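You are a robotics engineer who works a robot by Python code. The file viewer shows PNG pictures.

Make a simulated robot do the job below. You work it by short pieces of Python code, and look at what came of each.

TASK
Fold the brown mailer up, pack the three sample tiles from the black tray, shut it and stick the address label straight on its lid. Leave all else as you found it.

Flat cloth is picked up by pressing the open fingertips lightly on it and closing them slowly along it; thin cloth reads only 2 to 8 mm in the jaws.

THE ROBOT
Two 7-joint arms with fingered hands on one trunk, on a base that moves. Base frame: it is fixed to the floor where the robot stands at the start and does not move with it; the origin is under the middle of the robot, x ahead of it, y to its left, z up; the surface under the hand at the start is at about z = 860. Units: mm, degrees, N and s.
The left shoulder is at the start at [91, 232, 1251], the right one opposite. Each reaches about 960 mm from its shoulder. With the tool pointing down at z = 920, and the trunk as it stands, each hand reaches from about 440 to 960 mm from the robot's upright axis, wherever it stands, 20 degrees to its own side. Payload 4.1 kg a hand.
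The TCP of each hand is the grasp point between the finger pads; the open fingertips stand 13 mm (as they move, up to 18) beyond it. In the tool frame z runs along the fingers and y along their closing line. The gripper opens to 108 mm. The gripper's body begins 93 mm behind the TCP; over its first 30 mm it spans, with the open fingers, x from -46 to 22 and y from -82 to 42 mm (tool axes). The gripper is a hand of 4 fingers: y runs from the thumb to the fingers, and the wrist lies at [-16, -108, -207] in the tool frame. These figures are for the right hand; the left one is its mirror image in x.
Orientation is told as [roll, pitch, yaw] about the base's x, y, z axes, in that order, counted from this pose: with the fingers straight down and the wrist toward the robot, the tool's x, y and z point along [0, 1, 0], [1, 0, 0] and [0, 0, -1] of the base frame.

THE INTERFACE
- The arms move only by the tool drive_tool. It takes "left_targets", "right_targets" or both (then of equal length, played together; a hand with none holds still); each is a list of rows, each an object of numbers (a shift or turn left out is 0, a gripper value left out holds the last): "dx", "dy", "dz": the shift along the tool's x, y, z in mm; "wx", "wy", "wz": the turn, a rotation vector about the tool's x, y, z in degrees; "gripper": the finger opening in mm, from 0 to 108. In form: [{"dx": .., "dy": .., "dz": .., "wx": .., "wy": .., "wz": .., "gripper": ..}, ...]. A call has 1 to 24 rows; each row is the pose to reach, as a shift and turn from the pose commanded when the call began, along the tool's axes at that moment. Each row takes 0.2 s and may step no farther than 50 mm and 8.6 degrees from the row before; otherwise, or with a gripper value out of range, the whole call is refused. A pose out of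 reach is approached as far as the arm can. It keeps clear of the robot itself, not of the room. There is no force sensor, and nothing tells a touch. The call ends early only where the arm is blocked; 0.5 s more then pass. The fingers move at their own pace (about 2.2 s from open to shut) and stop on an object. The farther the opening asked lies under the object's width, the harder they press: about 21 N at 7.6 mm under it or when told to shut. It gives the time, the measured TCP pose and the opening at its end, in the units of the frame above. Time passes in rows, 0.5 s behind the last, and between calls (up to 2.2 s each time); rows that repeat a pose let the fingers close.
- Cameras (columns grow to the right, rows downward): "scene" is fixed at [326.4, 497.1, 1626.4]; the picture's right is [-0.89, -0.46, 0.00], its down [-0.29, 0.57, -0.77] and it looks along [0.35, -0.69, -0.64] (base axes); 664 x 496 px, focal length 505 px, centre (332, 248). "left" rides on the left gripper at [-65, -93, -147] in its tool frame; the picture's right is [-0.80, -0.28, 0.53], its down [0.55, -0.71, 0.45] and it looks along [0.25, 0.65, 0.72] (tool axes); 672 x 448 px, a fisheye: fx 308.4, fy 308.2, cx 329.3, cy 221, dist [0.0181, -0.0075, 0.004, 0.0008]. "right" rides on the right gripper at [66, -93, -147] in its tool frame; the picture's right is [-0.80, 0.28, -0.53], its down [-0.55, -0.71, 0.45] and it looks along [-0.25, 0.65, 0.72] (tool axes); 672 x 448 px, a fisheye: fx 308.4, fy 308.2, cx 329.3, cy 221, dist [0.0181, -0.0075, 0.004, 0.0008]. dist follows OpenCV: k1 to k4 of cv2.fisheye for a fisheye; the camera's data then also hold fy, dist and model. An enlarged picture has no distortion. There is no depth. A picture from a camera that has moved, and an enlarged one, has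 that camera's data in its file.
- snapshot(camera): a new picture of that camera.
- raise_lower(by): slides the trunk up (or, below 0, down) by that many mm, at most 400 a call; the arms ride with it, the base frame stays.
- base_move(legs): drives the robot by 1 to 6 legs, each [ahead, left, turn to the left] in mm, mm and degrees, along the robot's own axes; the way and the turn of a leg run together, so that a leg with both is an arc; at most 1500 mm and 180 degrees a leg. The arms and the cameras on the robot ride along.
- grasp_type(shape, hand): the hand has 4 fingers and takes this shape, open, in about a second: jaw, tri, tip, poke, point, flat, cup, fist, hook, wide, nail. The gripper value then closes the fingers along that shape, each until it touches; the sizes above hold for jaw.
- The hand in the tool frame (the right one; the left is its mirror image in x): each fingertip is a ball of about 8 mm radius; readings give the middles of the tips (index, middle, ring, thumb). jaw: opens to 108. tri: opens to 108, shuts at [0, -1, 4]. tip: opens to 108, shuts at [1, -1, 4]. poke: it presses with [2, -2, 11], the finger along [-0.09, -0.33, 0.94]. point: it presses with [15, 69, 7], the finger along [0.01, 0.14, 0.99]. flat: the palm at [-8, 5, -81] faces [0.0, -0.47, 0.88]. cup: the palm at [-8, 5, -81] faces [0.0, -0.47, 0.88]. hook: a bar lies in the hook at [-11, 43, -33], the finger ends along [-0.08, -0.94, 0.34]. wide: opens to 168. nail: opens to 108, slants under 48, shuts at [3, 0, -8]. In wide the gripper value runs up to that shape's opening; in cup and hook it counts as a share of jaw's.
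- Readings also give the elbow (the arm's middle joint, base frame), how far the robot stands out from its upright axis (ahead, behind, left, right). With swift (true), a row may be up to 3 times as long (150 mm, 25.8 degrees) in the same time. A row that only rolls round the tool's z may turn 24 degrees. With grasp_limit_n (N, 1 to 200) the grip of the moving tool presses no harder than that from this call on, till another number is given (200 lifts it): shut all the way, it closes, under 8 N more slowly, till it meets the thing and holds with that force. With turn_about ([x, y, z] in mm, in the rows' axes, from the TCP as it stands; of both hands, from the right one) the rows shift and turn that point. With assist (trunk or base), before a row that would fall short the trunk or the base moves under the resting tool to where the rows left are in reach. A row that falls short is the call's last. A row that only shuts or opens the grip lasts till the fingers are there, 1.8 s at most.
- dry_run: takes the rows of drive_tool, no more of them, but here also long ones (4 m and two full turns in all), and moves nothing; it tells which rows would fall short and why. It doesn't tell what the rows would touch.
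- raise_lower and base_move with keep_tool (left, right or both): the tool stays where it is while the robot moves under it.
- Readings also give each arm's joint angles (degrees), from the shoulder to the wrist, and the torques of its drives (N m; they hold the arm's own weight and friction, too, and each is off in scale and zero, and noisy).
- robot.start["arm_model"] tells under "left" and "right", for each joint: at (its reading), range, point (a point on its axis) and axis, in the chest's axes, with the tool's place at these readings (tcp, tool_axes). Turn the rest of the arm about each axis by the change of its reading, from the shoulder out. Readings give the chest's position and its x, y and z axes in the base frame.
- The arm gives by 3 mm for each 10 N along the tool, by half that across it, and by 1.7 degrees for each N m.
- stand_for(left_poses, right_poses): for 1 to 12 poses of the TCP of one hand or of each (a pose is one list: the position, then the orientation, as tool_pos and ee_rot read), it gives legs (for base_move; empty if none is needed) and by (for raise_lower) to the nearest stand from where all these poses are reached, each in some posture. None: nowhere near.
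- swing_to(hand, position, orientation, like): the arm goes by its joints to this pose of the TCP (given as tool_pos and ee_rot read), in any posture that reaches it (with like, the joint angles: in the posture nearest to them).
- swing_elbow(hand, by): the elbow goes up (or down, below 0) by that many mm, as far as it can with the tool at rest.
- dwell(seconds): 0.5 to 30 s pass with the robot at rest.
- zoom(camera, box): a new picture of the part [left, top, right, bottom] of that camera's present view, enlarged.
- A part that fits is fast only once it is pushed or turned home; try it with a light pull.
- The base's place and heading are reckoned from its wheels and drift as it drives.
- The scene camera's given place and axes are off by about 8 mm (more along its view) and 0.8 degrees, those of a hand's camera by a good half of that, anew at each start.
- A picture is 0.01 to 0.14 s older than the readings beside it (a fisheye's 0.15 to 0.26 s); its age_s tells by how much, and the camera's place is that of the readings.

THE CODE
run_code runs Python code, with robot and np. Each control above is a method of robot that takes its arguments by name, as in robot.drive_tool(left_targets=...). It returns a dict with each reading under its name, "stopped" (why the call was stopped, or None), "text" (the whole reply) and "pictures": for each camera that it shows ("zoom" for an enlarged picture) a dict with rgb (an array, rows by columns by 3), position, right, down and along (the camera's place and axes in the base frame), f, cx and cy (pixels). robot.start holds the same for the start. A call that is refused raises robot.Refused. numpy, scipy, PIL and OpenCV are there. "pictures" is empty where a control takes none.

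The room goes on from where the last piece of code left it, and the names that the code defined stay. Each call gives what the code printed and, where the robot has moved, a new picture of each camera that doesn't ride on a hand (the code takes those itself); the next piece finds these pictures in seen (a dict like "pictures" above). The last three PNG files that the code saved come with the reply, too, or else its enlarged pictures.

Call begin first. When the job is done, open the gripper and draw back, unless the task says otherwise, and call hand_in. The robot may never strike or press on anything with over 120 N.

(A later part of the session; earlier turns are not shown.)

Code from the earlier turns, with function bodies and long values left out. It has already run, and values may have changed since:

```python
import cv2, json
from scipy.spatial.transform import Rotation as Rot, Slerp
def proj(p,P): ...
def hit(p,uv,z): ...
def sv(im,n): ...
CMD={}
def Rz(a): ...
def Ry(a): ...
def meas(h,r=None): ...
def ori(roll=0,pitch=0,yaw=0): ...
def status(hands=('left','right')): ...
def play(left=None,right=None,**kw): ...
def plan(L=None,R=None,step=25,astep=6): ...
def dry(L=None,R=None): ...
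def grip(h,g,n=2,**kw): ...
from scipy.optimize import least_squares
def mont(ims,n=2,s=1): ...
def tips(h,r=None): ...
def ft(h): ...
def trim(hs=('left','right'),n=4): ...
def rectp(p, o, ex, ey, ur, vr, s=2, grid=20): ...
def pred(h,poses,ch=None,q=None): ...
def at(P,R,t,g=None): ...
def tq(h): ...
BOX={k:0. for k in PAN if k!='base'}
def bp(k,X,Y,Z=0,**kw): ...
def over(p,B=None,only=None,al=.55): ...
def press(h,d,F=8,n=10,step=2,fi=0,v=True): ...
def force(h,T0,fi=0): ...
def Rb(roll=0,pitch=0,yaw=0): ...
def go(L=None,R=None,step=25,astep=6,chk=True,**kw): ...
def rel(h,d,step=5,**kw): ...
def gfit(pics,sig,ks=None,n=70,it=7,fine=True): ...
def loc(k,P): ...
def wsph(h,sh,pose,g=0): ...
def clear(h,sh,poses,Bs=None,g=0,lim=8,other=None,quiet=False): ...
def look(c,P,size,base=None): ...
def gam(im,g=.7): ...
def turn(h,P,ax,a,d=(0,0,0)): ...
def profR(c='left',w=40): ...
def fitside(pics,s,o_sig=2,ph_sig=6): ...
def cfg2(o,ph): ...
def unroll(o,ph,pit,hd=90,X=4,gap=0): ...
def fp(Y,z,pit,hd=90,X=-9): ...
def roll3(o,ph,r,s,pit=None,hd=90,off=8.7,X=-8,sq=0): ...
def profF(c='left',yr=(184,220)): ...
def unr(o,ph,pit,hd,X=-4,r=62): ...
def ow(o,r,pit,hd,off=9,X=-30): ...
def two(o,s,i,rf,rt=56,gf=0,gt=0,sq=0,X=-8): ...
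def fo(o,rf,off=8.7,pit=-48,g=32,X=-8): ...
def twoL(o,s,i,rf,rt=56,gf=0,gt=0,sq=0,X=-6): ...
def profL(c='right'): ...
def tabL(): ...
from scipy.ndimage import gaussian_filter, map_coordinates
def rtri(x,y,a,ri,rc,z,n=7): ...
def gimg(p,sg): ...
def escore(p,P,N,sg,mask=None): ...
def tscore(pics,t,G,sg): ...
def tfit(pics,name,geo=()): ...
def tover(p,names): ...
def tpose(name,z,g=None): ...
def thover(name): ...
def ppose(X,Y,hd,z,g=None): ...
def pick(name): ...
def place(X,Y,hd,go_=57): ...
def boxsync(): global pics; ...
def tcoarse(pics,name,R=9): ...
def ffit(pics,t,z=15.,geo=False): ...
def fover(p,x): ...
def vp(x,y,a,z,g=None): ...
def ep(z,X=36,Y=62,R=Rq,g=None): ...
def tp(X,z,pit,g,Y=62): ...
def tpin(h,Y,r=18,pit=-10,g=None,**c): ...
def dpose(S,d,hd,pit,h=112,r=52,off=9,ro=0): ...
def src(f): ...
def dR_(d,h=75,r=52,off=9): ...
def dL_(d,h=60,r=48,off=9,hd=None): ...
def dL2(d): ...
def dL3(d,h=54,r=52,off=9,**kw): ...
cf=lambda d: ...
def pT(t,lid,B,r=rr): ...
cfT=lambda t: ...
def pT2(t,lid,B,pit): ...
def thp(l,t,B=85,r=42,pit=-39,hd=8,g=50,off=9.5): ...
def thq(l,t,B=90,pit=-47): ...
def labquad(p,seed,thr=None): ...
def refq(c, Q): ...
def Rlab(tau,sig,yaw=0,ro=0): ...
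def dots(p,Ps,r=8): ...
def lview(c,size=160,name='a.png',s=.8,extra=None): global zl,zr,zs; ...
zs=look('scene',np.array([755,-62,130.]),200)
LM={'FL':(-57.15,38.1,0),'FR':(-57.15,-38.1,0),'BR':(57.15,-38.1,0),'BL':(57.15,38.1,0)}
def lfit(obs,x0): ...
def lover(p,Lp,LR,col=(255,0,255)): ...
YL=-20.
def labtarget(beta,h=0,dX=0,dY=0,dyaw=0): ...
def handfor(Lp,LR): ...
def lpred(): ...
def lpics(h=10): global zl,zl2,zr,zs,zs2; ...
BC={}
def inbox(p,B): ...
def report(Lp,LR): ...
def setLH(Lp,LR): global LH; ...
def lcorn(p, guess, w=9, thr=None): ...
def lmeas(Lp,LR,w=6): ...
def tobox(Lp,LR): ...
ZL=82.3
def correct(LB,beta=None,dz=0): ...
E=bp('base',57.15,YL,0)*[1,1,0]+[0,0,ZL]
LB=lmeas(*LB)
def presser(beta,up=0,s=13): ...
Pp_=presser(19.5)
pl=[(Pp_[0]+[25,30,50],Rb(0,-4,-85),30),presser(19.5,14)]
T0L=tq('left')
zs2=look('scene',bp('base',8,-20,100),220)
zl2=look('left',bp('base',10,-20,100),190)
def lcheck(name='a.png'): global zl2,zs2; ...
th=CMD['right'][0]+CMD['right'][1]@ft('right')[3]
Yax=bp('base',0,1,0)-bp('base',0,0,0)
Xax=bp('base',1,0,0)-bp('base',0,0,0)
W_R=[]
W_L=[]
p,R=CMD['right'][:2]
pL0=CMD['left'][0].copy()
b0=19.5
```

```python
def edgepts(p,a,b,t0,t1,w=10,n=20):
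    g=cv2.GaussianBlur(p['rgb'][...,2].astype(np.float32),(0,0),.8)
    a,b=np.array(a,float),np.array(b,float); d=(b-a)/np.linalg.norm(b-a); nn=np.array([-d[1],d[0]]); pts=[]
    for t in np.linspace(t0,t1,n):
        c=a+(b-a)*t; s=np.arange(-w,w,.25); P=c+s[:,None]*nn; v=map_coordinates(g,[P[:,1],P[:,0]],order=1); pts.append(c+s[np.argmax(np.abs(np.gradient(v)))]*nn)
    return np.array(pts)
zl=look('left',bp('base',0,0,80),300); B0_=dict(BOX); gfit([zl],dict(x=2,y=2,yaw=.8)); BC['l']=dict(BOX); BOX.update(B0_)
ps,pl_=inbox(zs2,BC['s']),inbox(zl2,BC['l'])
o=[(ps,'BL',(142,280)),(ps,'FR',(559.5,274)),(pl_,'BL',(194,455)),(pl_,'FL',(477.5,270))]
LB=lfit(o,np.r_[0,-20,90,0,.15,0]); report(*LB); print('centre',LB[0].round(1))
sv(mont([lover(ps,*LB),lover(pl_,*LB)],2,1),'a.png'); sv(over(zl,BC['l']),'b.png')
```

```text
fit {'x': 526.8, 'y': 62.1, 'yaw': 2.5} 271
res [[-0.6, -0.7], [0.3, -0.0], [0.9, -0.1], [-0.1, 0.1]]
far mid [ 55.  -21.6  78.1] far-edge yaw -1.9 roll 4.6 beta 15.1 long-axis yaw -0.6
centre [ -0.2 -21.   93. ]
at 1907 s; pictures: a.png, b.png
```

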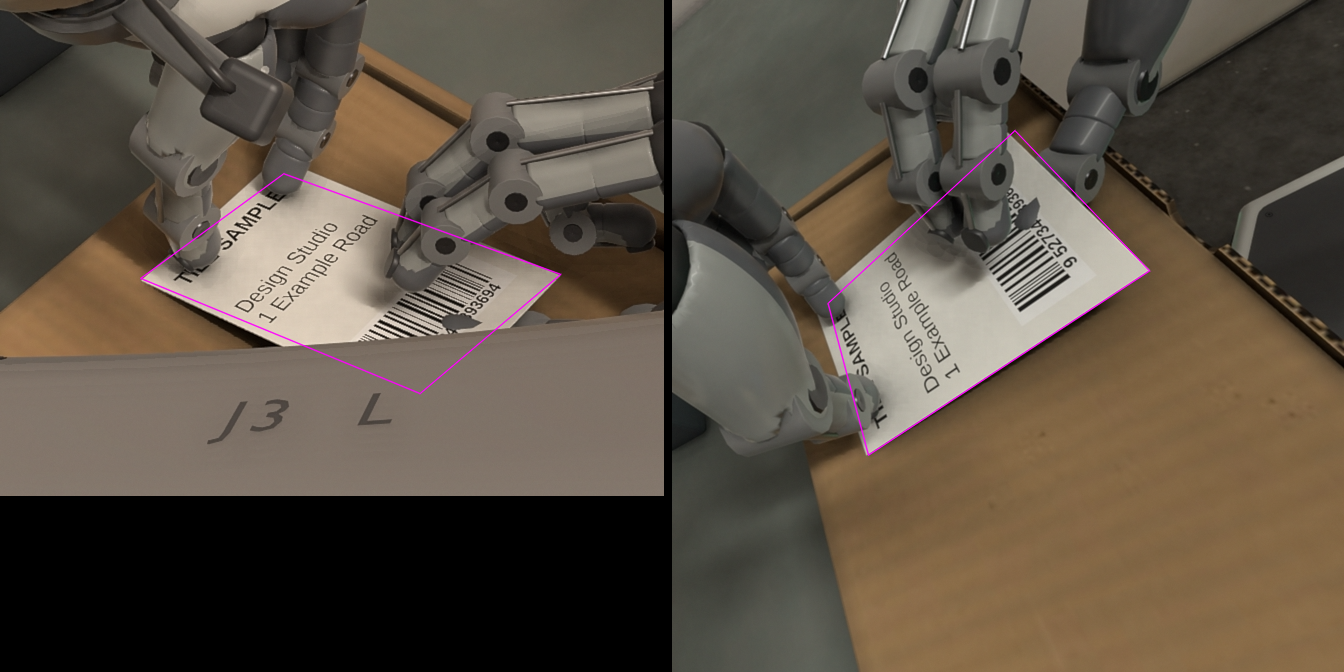

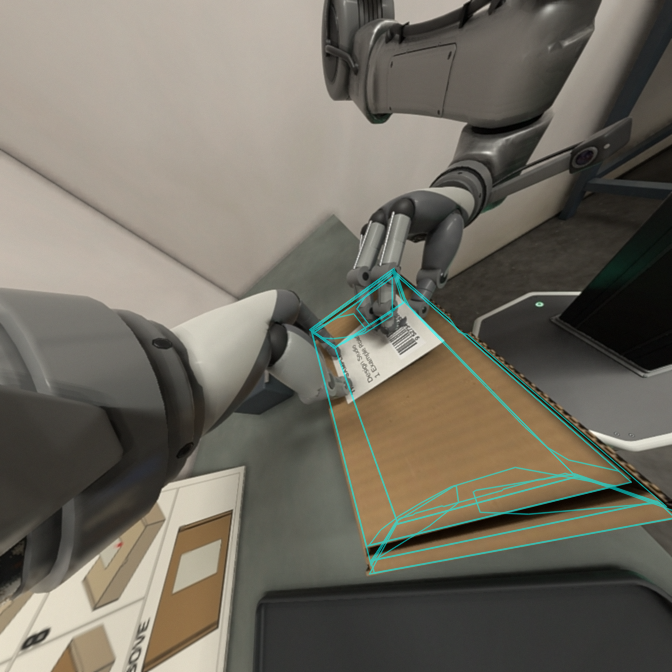

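```python
def lpose(x,zl_=82.):
    R=Rz(x[2])@Ry(x[3]); return np.array([x[0],x[1],zl_])-R@np.array([57.15,0,0]),R
def lefit(ps_,x0,zl_=82.,free=4):
    x=np.array(x0,float); K=list(LM)
    for w in (14,6,3):
        Lp,LR=lpose(x,zl_); data=[]
        for p in ps_:
            im=p['rgb'].astype(np.float32); g=cv2.GaussianBlur(im[...,2],(0,0),.8); C=[proj(p,Lp+LR@np.array(LM[k]))[0] for k in K]; cen=np.mean(C,0)
            for i in range(4):
                a,b=C[i],C[(i+1)%4]; d=(b-a)/np.linalg.norm(b-a); n=np.array([-d[1],d[0]]); n*=np.sign(n@(a-cen))
                for t in np.linspace(.03,.97,40):
                    c=a+(b-a)*t; s=np.arange(-w,w,.25); P=c+s[:,None]*n; v=map_coordinates(g,[P[:,1],P[:,0]],order=1); j=np.argmin(np.gradient(v)); e=P[j]
                    o_=e+n*4; i_=e-n*3
                    if not(3<o_[0]<im.shape[1]-4 and 3<o_[1]<im.shape[0]-4 and 3<i_[0]<im.shape[1]-4 and 3<i_[1]<im.shape[0]-4): continue
                    co=im[int(o_[1]),int(o_[0])]; ci=im[int(i_[1]),int(i_[0])]
                    if co[2]<.62*co[0]+2 and ci[2]>.75*ci[0] and ci[2]>125: data.append((p,i,e))
        def f(y):
            Lp,LR=lpose(np.r_[y,x[free:]],zl_); r=[]
            for p in ps_:
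                C=[proj(p,Lp+LR@np.array(LM[k]))[0] for k in K]; sc=np.linalg.norm(Lp-p['position'])/p['f']
                for q,i,e in data:
                    if q is p: a,b=C[i],C[(i+1)%4]; d=(b-a)/np.linalg.norm(b-a); r.append((d[0]*(e-a)[1]-d[1]*(e-a)[0])*sc)
            return np.array(r)
        s=least_squares(f,x[:free],loss='soft_l1',f_scale=.5); x[:free]=s.x
    print('far mid %.1f %.1f yaw %.2f beta %.1f'%tuple(x),'n',len(data),'rms %.2f'%np.sqrt(np.mean(s.fun**2)))
    return x
for L_ in ([ps],[pl_],[ps,pl_]): x=lefit(L_,[56,-20,0,8])
sv(mont([lover(ps,*lpose(x)),lover(pl_,*lpose(x))],2,1),'a.png')
```

```text
far mid 55.8 -20.2 yaw 0.83 beta 10.5 n 58 rms 0.07
far mid 56.9 -21.4 yaw 0.98 beta 11.2 n 92 rms 0.25
far mid 56.7 -21.3 yaw 1.78 beta 9.2 n 150 rms 0.57
at 1907 s; pictures: a.png
```

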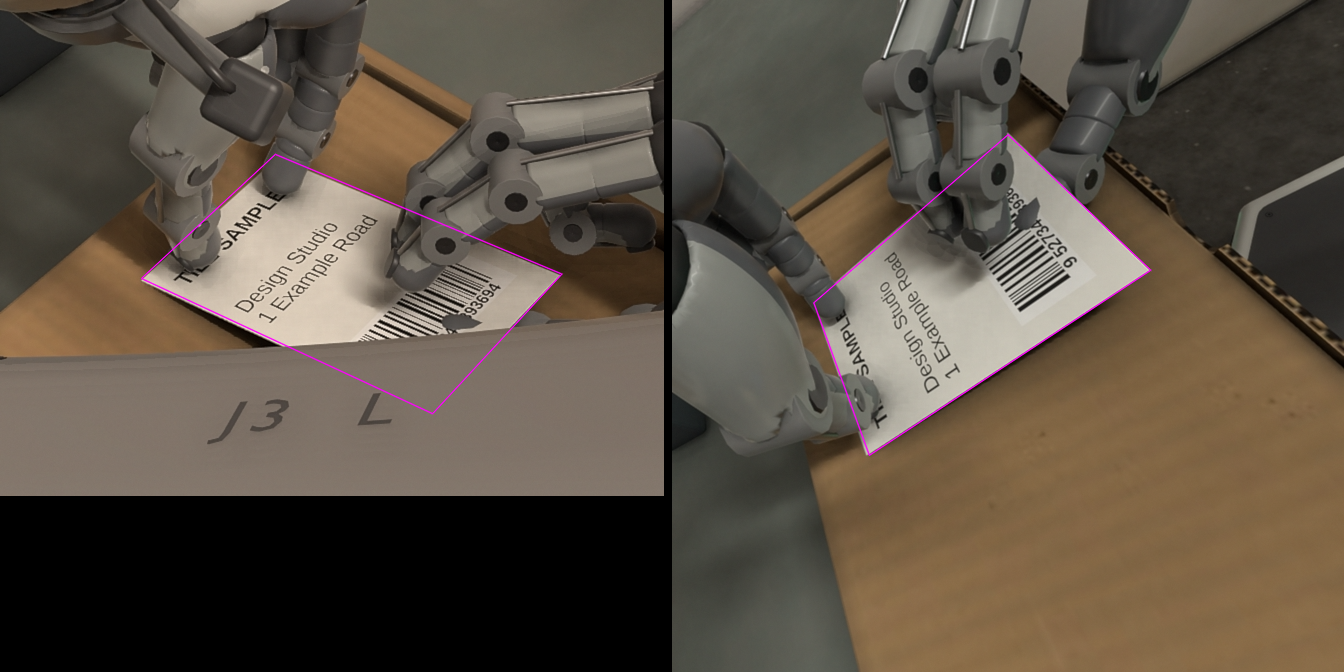

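```python
press('left',[0,0,-1],F=5.5,n=2,step=.8,fi=0)
rel('right',-Xax*9+np.array([0,0,1.]),step=1.5)
print([loc('base',t).round(1) for t in tips('right')[[0,1,3]]],force('left',T0L).round(1))
lcheck(); ps,pl_=inbox(zs2,BC['s']),inbox(zl2,BC['l'])
for L_ in ([ps],[pl_]): x=lefit(L_,[56,-20.5,.8,9])
```

```text
0 tip [576.5  20.7  92.8] [ 0.1 23.   3.4] F [-0.3  0.1  2.1] e [ 1.5 -1.1  0.3]
1 tip [576.3  20.7  92.8] [ 0.1 23.   3.4] F [ 0.  -1.2  2.8] e [ 1.4 -1.1  1.2]
[array([-35.5, -13.4, 119.8]), array([-25.9, -28.9, 115. ]), array([-48.8, -21.4,  89.6])] [-0.3  1.5  7.5]
far mid 55.5 -20.3 yaw 1.20 beta 10.5 n 62 rms 0.08
far mid 57.8 -20.8 yaw 1.43 beta 10.7 n 91 rms 0.11
at 1911 s; pictures: scene, a.png
```

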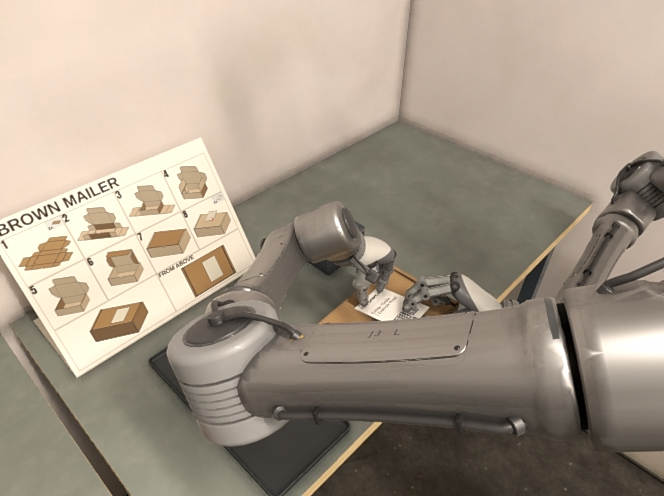

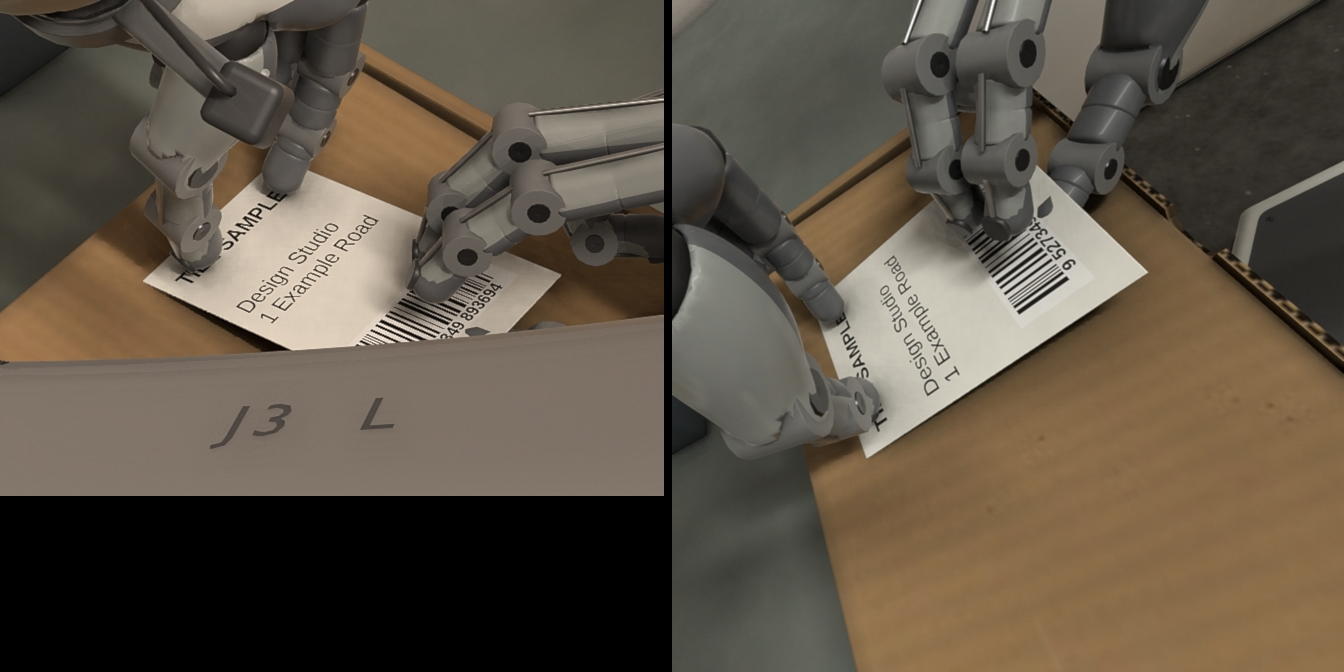

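```python
Yax=bp('base',0,1,0)-bp('base',0,0,0)
go(L=[turn('left',E,(0,0,1),-1.6,d=Yax*.5+[0,0,.3])],R=[CMD['right'][0]+Yax*3.3],step=1,astep=.5)
print([loc('base',t).round(1) for t in tips('right')[[0,1,3]]],force('left',T0L).round(1))
lcheck(); ps,pl_=inbox(zs2,BC['s']),inbox(zl2,BC['l'])
for L_ in ([ps],[pl_]): x=lefit(L_,[56,-20.5,.5,10])
```

```text
[array([-36. , -12. , 119.8]), array([-26.5, -27.5, 115. ]), array([-49.6, -20.6,  90.6])] [-0.1  0.3  7.1]
far mid 55.0 -20.0 yaw 0.22 beta 10.5 n 63 rms 0.07
far mid 56.2 -20.0 yaw 0.47 beta 10.6 n 95 rms 0.09
at 1913 s; pictures: scene, a.png
```

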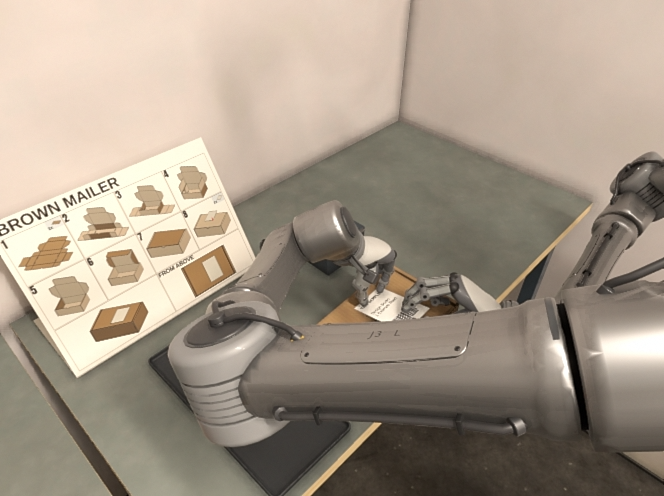

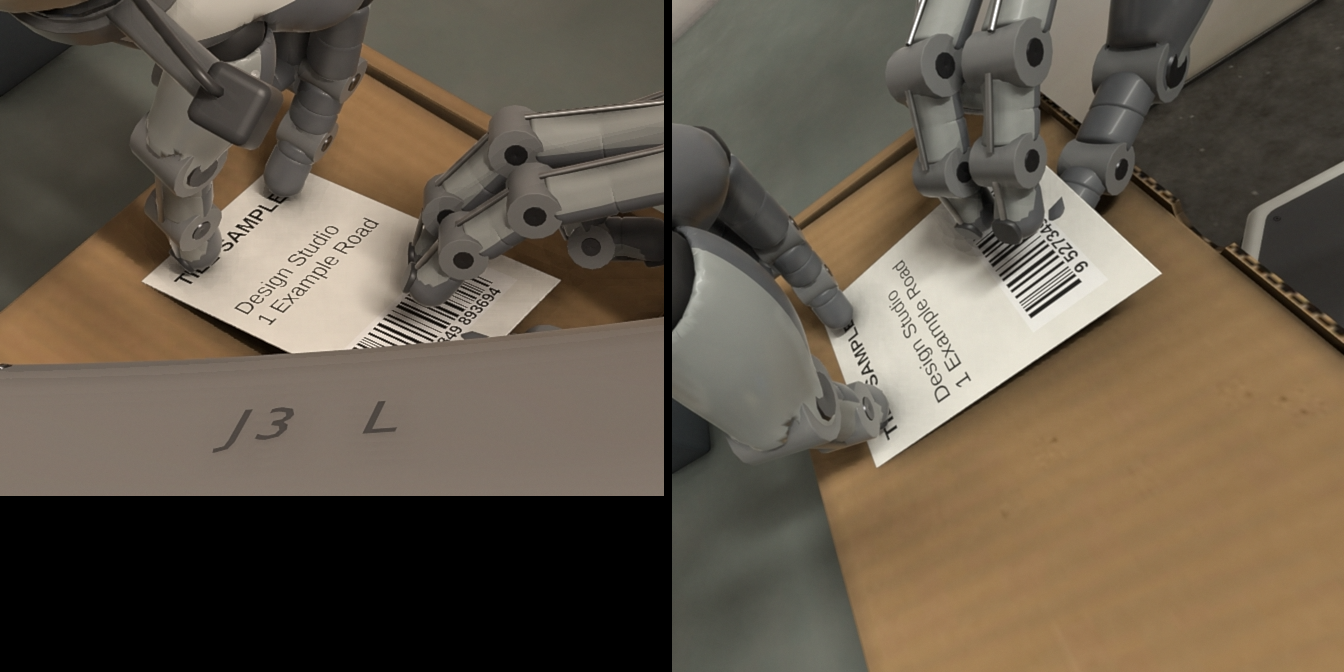

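```python
pR0=CMD['right'][0].copy(); pL0=CMD['left'][0].copy()
WR=[pR0-Xax*d_+Yax*d_*.03+[0,0,z_] for d_,z_ in ((6,0),(12,.3),(18,.8),(23,2))]; WL=[pL0+Xax*a_+[0,0,-z_] for a_,z_ in ((.6,0),(1,.6),(1,1.4),(1,2))]
clear('right','jaw',[(w_,CMD['right'][1],16) for w_ in WR],g=16,lim=10)
go(L=WL,R=WR,step=1.5)
print([loc('base',t).round(1) for t in tips('right')[[0,1,3]]],force('left',T0L).round(1))
lcheck(); ps,pl_=inbox(zs2,BC['s']),inbox(zl2,BC['l'])
for L_ in ([ps],[pl_]): x=lefit(L_,[56,-20,.3,0],81.5)
```

```text
r jaw lid/t3 7@0; F/t3 8@2; F/t2 8@1; lid/t2 10@0; tuck/t3 10@2
[array([-58.3, -11. , 120.5]), array([-48.8, -26.5, 115.7]), array([-71.9, -19.6,  91.3])] [-0.   1.   6.4]
far mid 55.3 -20.4 yaw 0.61 beta -1.7 n 53 rms 0.04
far mid 57.2 -20.5 yaw 0.23 beta 0.2 n 110 rms 0.21
at 1917 s; pictures: scene, a.png
```

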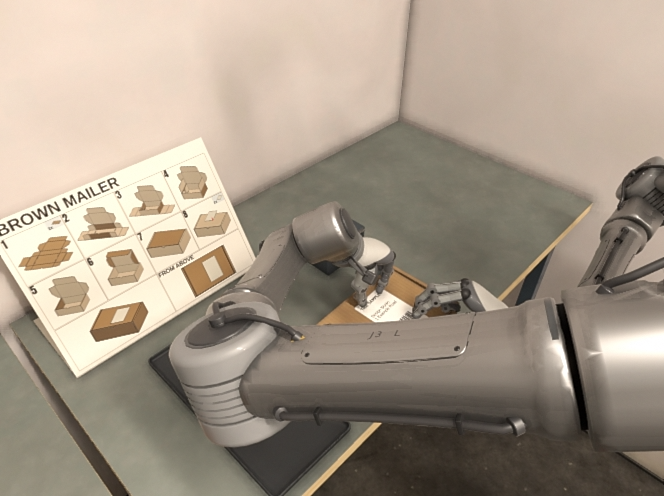

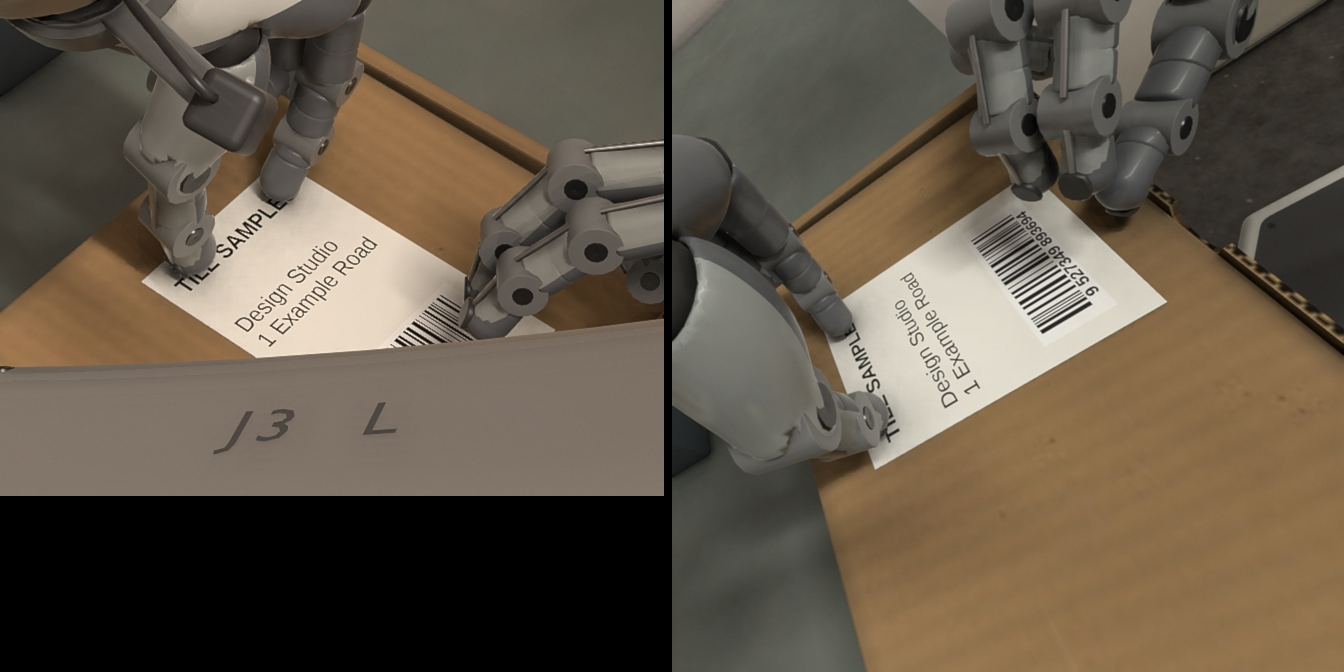

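```python
p,R=CMD['right'][:2]
go(R=[(p-Xax*12+[0,0,20],R,16),(p+[-40,-110,80],R,30)],step=12)
press('left',[0,0,-1],F=11,n=5,step=1,fi=0); robot.dwell(seconds=1.5)
def dab(X,Y,F=11,g=30):
    P=bp('base',X,Y,0); P[2]=81.5+8
    w=at(P+[0,0,9],Rb(0,0,-90),(0,-.3,4.1),g)
    up=CMD['left'][0].copy(); up[2]=w[0][2]
    go(L=[up,w],step=10); T0=tq('left'); rel('left',[0,0,-7],step=3.5)
    for k in range(9):
        rel('left',[0,0,-1.5]); f=force('left',T0)
        if f[2]>F: break
    robot.dwell(seconds=1); print(X,Y,'F',f.round(1),[loc('base',t).round(1).tolist() for t in tips('left')[[0,3]]])
for X in (0,-44): dab(X,-20)
rel('left',[0,0,14]); lcheck(); ps,pl_=inbox(zs2,BC['s']),inbox(zl2,BC['l'])
for L_ in ([ps],[pl_]): x=lefit(L_,[56,-20,.3,0],81.5)
```

```text
0 tip [574.6  21.6  88.5] [-0.9 24.   4.3] F [-0.9  0.6 -0.6] e [ 0.3 -0.   0.5]
1 tip [574.5  21.7  88.3] [-0.9 24.   4.3] F [-0.3 -0.8  2.1] e [0.3 0.1 1.3]
2 tip [574.4  21.9  88.3] [-0.9 24.   4.3] F [0.4 0.9 5. ] e [0.1 0.2 2.3]
3 tip [574.5  21.9  88.4] [-0.9 24.   4.3] F [ 1.1 -0.3  8.2] e [0.2 0.3 3.3]
4 tip [575.4  23.7  89.2] [-0.1 21.6  3.5] F [0.1 1.7 7.4] e [ 0.3 -0.3  4.3]
0 -20 F [ 0.7 -0.9 12.5] [[1.2, -44.2, 87.5], [1.0, 1.7, 88.3]]
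-44 -20 F [-1.4  4.  14. ] [[-44.6, -41.7, 85.5], [-43.8, 2.5, 86.6]]
far mid 55.5 -20.4 yaw 0.49 beta -1.5 n 74 rms 0.09
far mid 58.2 -21.4 yaw 1.23 beta -3.5 n 114 rms 0.40
at 1940 s; pictures: scene, a.png
```

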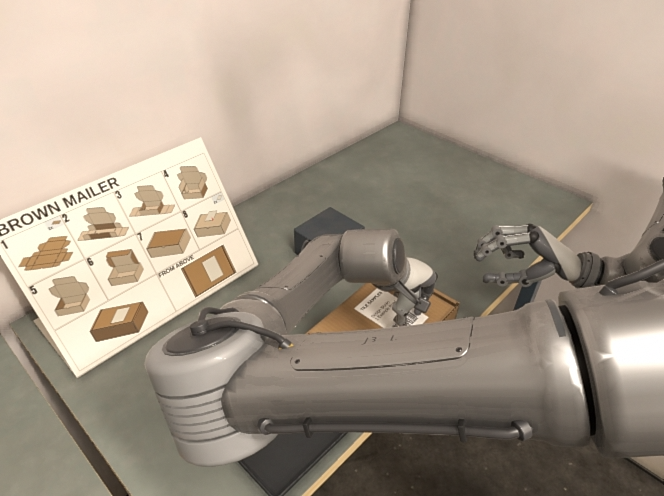

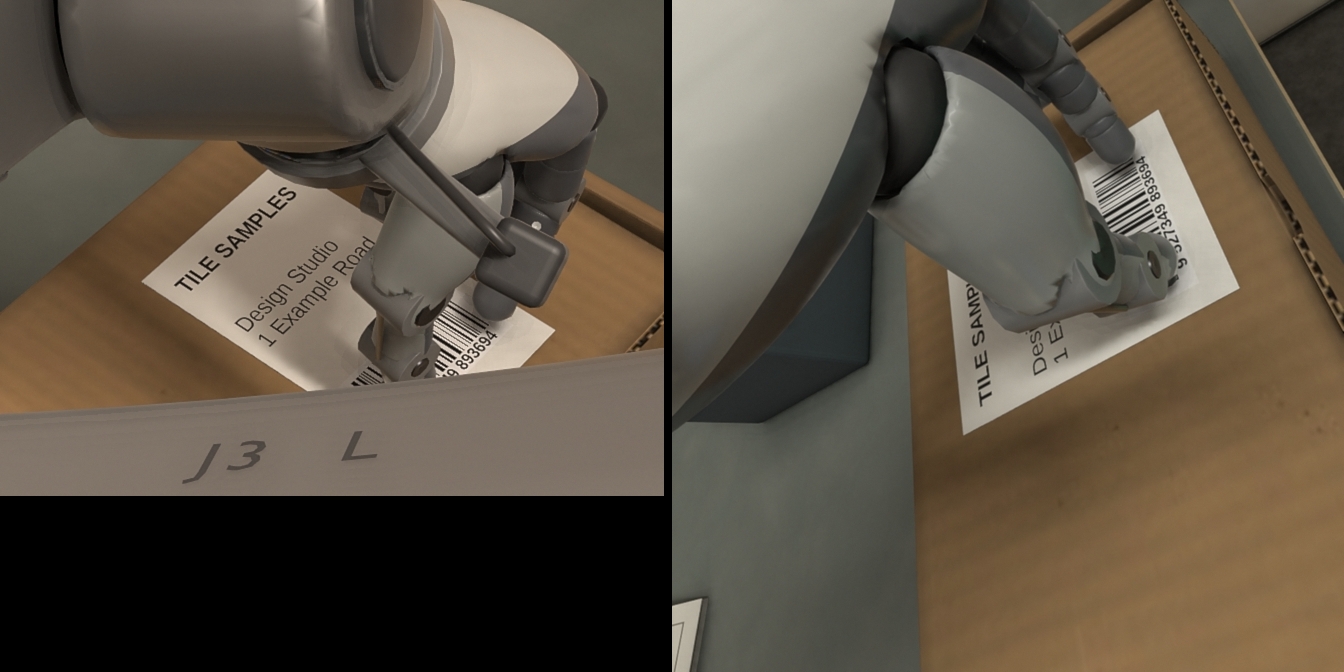

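```python
def setg(g):
    up=CMD['left'][0].copy(); up[2]=81.5+8+4.1+12; go(L=[up]); grip('left',g,n=3)
for X in (-22,22): dab(X,-20)
setg(44)
for X in (48,0,-48): dab(X,-20,F=12,g=44)
setg(4)
for X in (-42,-20,0,20,42): dab(X,-20,F=13,g=4)
rel('left',[0,0,25]); lcheck(); ps=inbox(zs2,BC['s']); x=lefit([ps],[56,-20,.3,0],81.5)
```

```text
-22 -20 F [-2.5 -0.1 11.7] [[-21.6, -43.6, 87.7], [-21.5, 1.5, 88.3]]
22 -20 F [-3.3  3.1 13.2] [[22.4, -42.4, 86.9], [23.6, 3.0, 88.4]]
48 -20 F [ 0.7  0.6 12.1] [[49.4, -51.6, 88.9], [51.9, 8.1, 89.5]]
0 -20 F [-1.5  1.5 12.5] [[1.2, -51.9, 86.2], [4.4, 7.5, 87.4]]
-48 -20 F [-0.6  1.2 13.7] [[-46.8, -49.6, 84.0], [-45.1, 7.8, 85.5]]
-42 -20 F [-0.  -0.6 16.8] [[-42.9, -31.9, 85.5], [-42.7, -17.3, 87.1]]
-20 -20 F [-2.8  2.9 15.4] [[-20.4, -30.6, 85.1], [-20.2, -11.7, 86.4]]
0 -20 F [-1.5  1.6 14.7] [[0.3, -29.7, 85.9], [0.9, -11.6, 88.5]]
20 -20 F [-1.4  3.2 14.5] [[19.6, -29.6, 87.9], [20.6, -8.3, 88.9]]
42 -20 F [-2.   1.8 15. ] [[41.0, -30.6, 89.5], [41.5, -11.4, 89.7]]
far mid 55.5 -20.6 yaw 0.52 beta -1.7 n 52 rms 0.04
at 2014 s; pictures: scene, a.png
```

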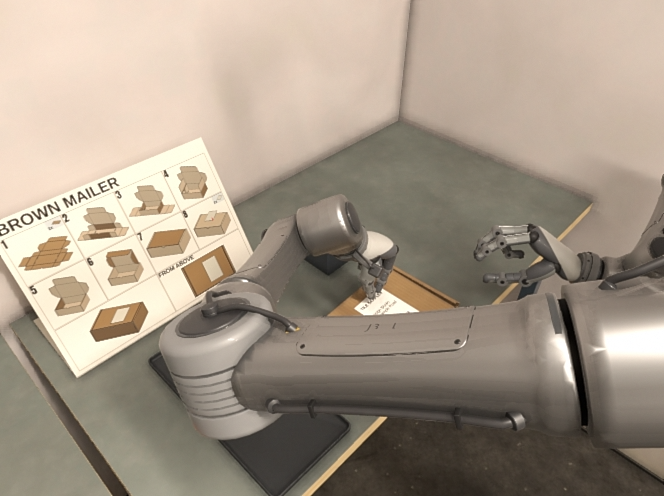

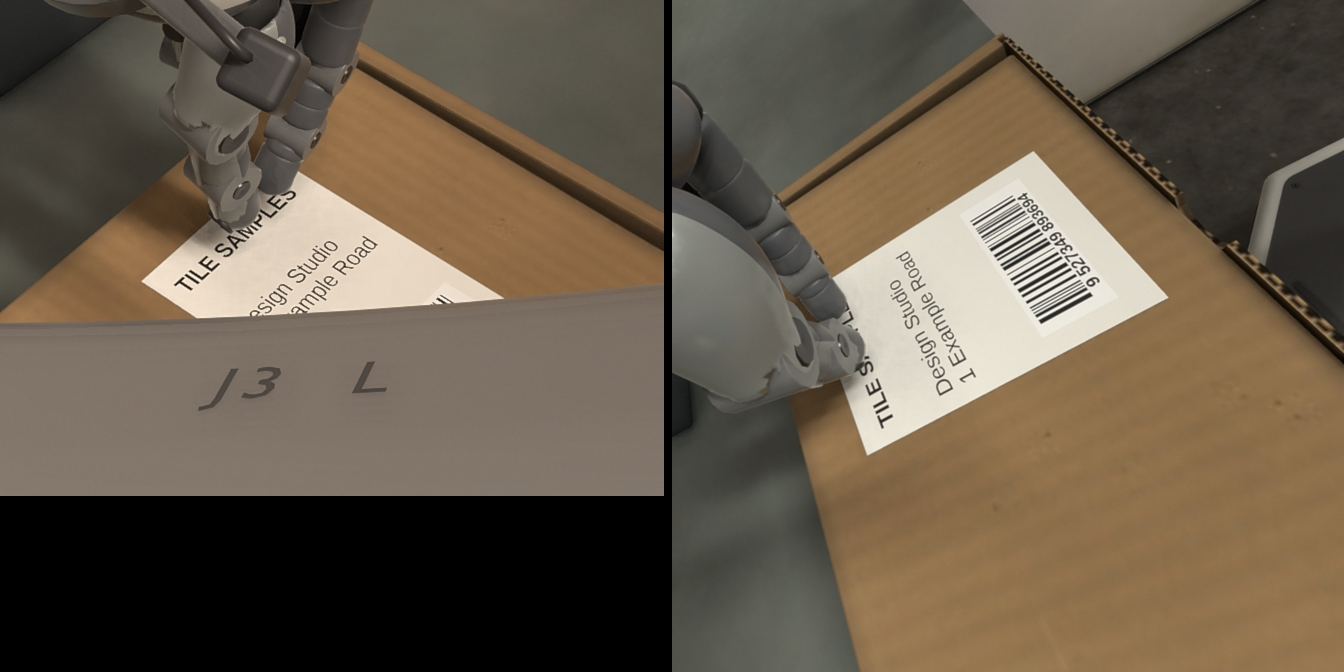

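```python
def finalpose(name='a.png'):
    global zs,zs2,zl,zl2
    robot.dwell(seconds=.5); zs=look('scene',bp('base',0,0,60),380); zs2=look('scene',bp('base',0,-10,80),230)
    B0_=dict(BOX); BOX.update(BC['s']); gfit([zs],dict(x=2,y=2,yaw=.8)); BC['s']=dict(BOX); BOX.update(B0_)
    ps=inbox(zs2,BC['s']); x=lefit([ps],[56,-20,.3,-1.2],81.5)
    sv(mont([zs['rgb'],rectp(inbox(zs,BC['s']),(0,0,80.5),(0,-1,0),(-1,0,0),(-135,135),(-95,95),2.5,20)],2,1),name); return x
park=((690,200,200),ori(0,-20,-70),4)
go(L=[CMD['left'][0]+[0,0,30],park]); x1=finalpose('a.png')
P=bp('base',0,-20,0); P[2]=81.5+8; w=at(P+[0,0,8],Rb(0,0,-90),(0,-.3,4.1),4)
go(L=[(w[0]+[20,30,50],w[1],4),w]); T0=tq('left'); rel('left',[0,0,-6],step=3)
for k in range(8):
    rel('left',[0,0,-1]); f=force('left',T0)
    if f[2]>3.5: break
print('F',f.round(1),loc('base',tips('left')[0]).round(1))
rel('left',Xax*6,step=1.5); print('F',force('left',T0).round(1),loc('base',tips('left')[0]).round(1))
rel('left',[0,0,12],step=3); go(L=[CMD['left'][0]+[0,0,30],park]); x2=finalpose('b.png')
```

```text
fit {'x': 528.8, 'y': 65.5, 'yaw': 2.8} 452
far mid 56.1 -20.1 yaw 0.69 beta -1.4 n 160 rms 0.08
F [0.4 0.6 4.3] [ -1.1 -29.1  87.6]
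F [-1.8  2.   4.1] [  5.7 -29.6  86.8]
fit {'x': 528.8, 'y': 65.5, 'yaw': 2.7} 452
far mid 56.2 -20.0 yaw 0.76 beta -1.4 n 160 rms 0.08
at 2028 s; pictures: scene, a.png, b.png
```

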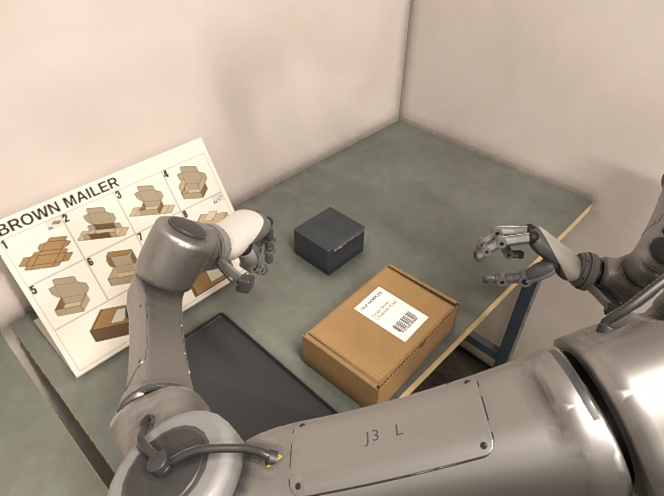

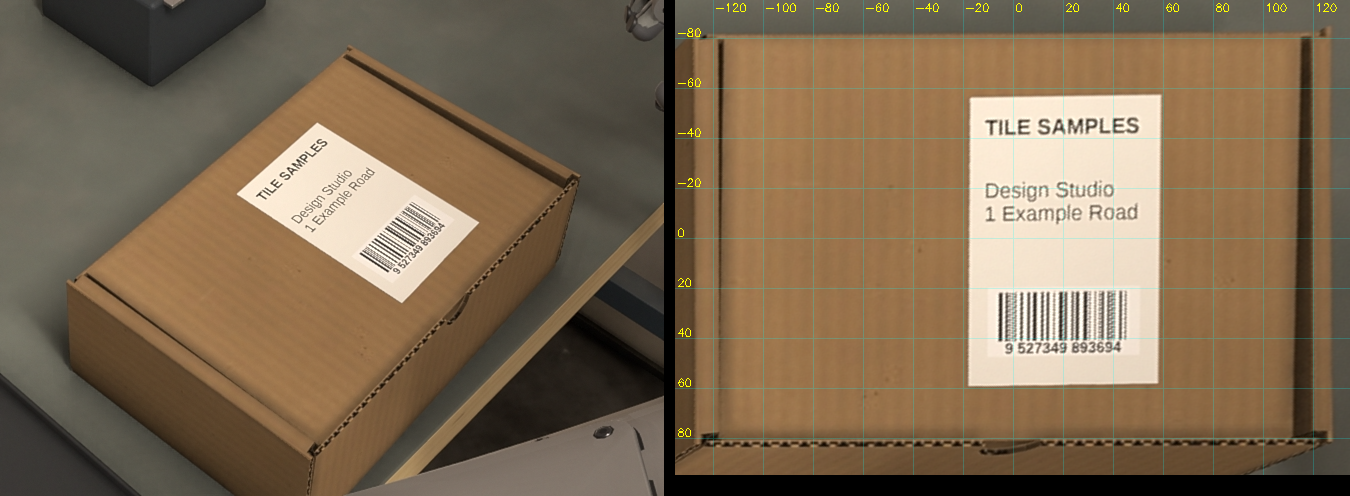

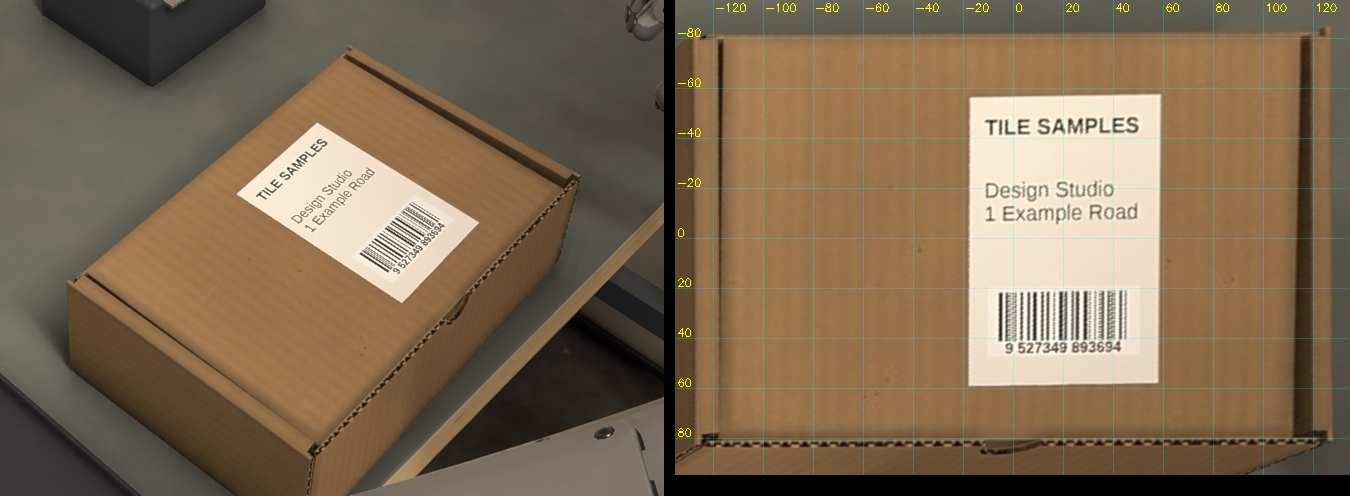

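```python
go(L=[(w[0]+[20,30,50],w[1],4),w]); T0=tq('left'); rel('left',[0,0,-7],step=3)
for k in range(10):
    rel('left',[0,0,-1]); f=force('left',T0)
    if f[2]>9: break
print('F',f.round(1),loc('base',tips('left')[0]).round(1),(meas('left')[0]-CMD['left'][0]).round(1))
for k in range(3):
    rel('left',Xax*2.5,step=1.5); print('F',force('left',T0).round(1),loc('base',tips('left')[0]).round(1),(meas('left')[0]-CMD['left'][0]).round(1))
rel('left',[0,0,14],step=3); go(L=[CMD['left'][0]+[0,0,30],park]); x3=finalpose('a.png')
```

```text
F [-1.6  1.4 11.5] [ -0.1 -30.7  87.3] [ 0.6 -1.2  4. ]
F [-0.9 -2.1  6. ] [  0.5 -29.9  87.4] [-1. -2.  4.]
F [-0.6 -1.2  8.6] [  4.7 -28.7  86.5] [ 0.7 -0.7  3.1]
F [-0.9 -0.6  7.2] [  6.3 -31.   86.6] [-0.3 -1.4  3.2]
fit {'x': 533.9, 'y': 65.7, 'yaw': 2.8} 415
far mid 56.2 -20.0 yaw 0.65 beta -1.4 n 160 rms 0.08
at 2042 s; pictures: scene, a.png
```

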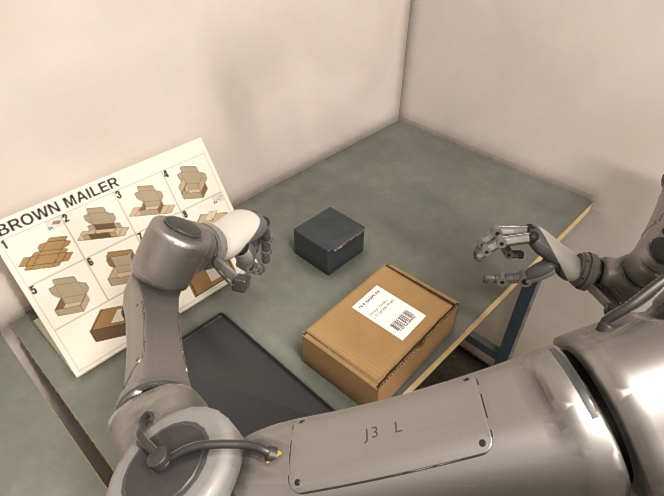

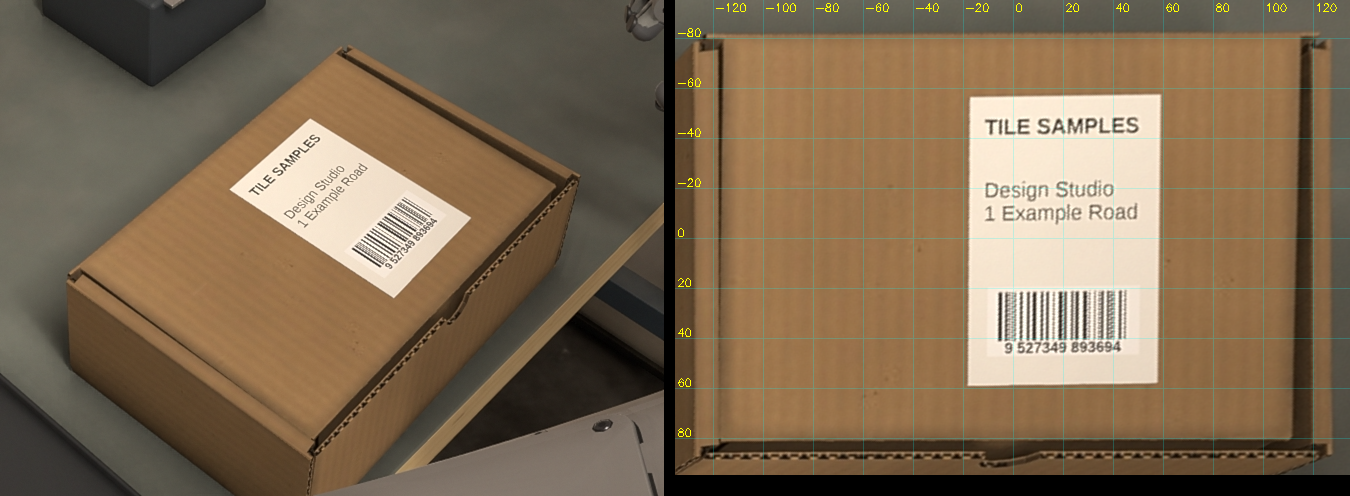

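```python
w2=(w[0]+Xax*6,w[1],4)
go(L=[(w2[0]+[20,30,50],w2[1],4),w2]); T0=tq('left'); rel('left',[0,0,-7],step=3)
for k in range(10):
    rel('left',[0,0,-1]); f=force('left',T0)
    if f[2]>10: break
print('F',f.round(1),loc('base',tips('left')[0]).round(1),(meas('left')[0]-CMD['left'][0]).round(1))
for k in range(4):
    rel('left',-Xax*2.3,step=1.5); print('F',force('left',T0).round(1),loc('base',tips('left')[0]).round(1),(meas('left')[0]-CMD['left'][0]).round(1))
robot.dwell(seconds=.5)
rel('left',[0,0,14],step=3); go(L=[CMD['left'][0]+[0,0,30],park]); x4=finalpose('a.png')
```

```text
F [-0.3  1.8 10.5] [  5.5 -30.2  86.1] [ 0.6 -0.6  3.7]
F [ 2.2  1.1 11.2] [  3.4 -31.5  87.5] [ 0.8 -2.   5.1]
F [ 1.9  2.1 12.1] [  1.2 -30.5  87.8] [ 0.8 -0.9  5.4]
F [ 2.9 -0.4 11.8] [ -0.1 -32.7  86.1] [ 1.9 -1.9  5. ]
F [ 4.4 -0.  11.4] [ -2.4 -32.9  86. ] [ 2.6 -1.3  4.8]
fit {'x': 528.8, 'y': 65.4, 'yaw': 2.7} 453
far mid 56.1 -20.0 yaw 0.76 beta -1.4 n 160 rms 0.08
at 2058 s; pictures: scene, a.png
```

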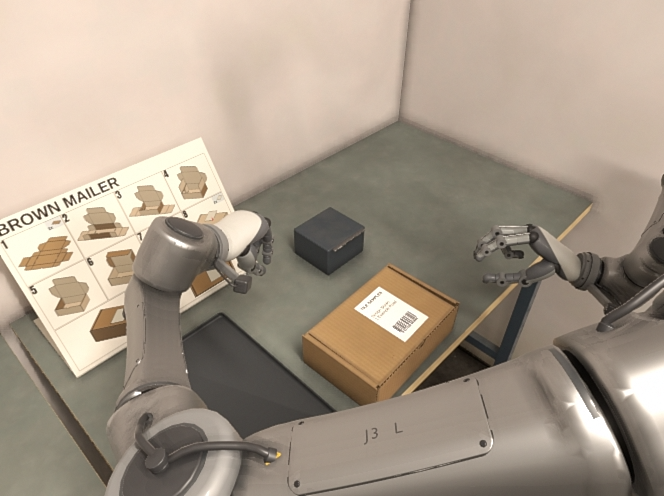

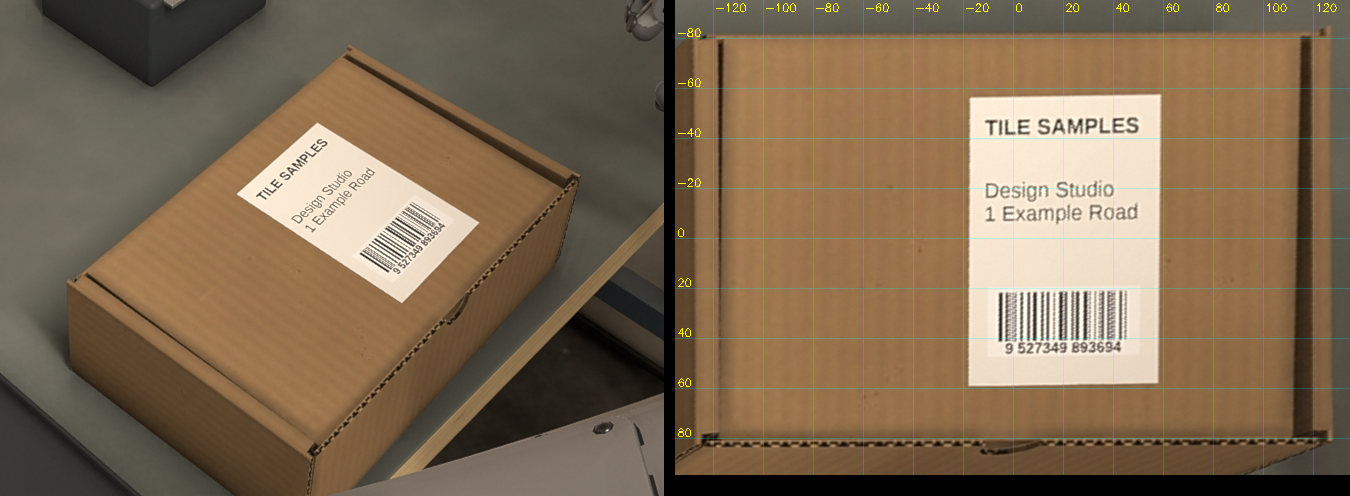

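```python
BOX.update(x=528.8,y=64.5,yaw=2.8,lid=91)
PBR=at(bp('base',0,-127-11,22),Rb(0,-45,80),(0,0,4),4)
pathR=[(PBR[0]+[-40,-50,110],ori(0,-50,60),4),(PBR[0]+[0,-25,20],PBR[1],4),(PBR[0]+[0,-5,0],PBR[1],4)]
P=plan(R=pathR); clear('right','jaw',P['right'],g=4,lim=25); pred('right',pathR); print(dry(R=pathR)['text'][:80])
go(R=pathR,step=15); trim('right'); status(('right',)); print([loc('base',t).round(1) for t in tips('right')[[0,1,3]]])
robot.dwell(seconds=.5); zr=look('right',bp('base',0,-127,25),200); sv(over(dict(zr,rgb=gam(zr['rgb']))),'a.png')
```

```text
r jaw oR/i3 0@13; oR/m3 4@13; eFR/i3 4@13; iR/i3 5@13; oR/i2 6@13; iR/m3 8@13; oR/m2 9@13; oR/r3 10@13; eFR/i2 10@13; table/t3 10@13; iR/i2 11@13; eBR/m3 12@13; oR/r2 12@13; eFR/m3 13@13; eBR/i3 14@13; iR/m2 14@13; oR/t3 14@13; iR/r3 14@13; dR/i3 16@13; eFR/m2 17@13; eBR/r3 17@13; iR/r2 17@13; eBR/m2 18@13; oR/i1 18@13; eFR/t3 19@13; iR/t3 19@13; table/t2 19@13; eBR/i2 19@13; dR/m3 19@13; sR/i2 20@13; eBR/r2 20@13; dR/i2 20@13; sR/i1 20@13; base/t3 20@13; base/i3 20@13; table/i3 21@13; table/m3 21@13; base/m3 22@13; oR/m1 22@13; sR/m2 23@13; eFR/i1 23@13; sR/m1 23@13; dR/m2 23@13; table/r3 23@13; eBR/t3 24@13; iR/i1 24@13
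r [ 495. -126.  136.] [  0. -50.  60.] e 0.0 q [3, 54, -48, 108, -1, 22, 36] m 36 elb [ 127. -510.  287.] wr [ 395. -332.  186.]
r [ 535. -101.   46.] [  0. -45.  83.] e 0.0 q [29, 47, -73, 75, -5, 49, 43] m 66 elb [ 274. -462.  296.] wr [ 523. -324.  116.]
r [535. -81.  26.] [  0. -45.  83.] e 0.0 q [29, 44, -75, 72, -4, 49, 41] m 66 elb [ 280. -445.  283.] wr [ 523. -304.   96.]
every row is in reach
right fingertips at the last pose, as now bent (base frame
trim right [ 0.6  0.3 -0.1] [ 0.06  0.06 -0.05]
R [535.8 -81.5  26.6] [  0.1 -45.   82.6] w 3.0 tri err [-0.1 -0.7  0.9] [-0.   0.  -0.1] elb [ 388. -432.  386.] q [56, 46, -120, 84, 49, 53, 5]
[array([  -7.8, -135.7,   28.9]), array([  11.1, -138.3,   30.3]), array([  -2.6, -151.2,   16.8])]
at 2064 s; pictures: scene, a.png
```

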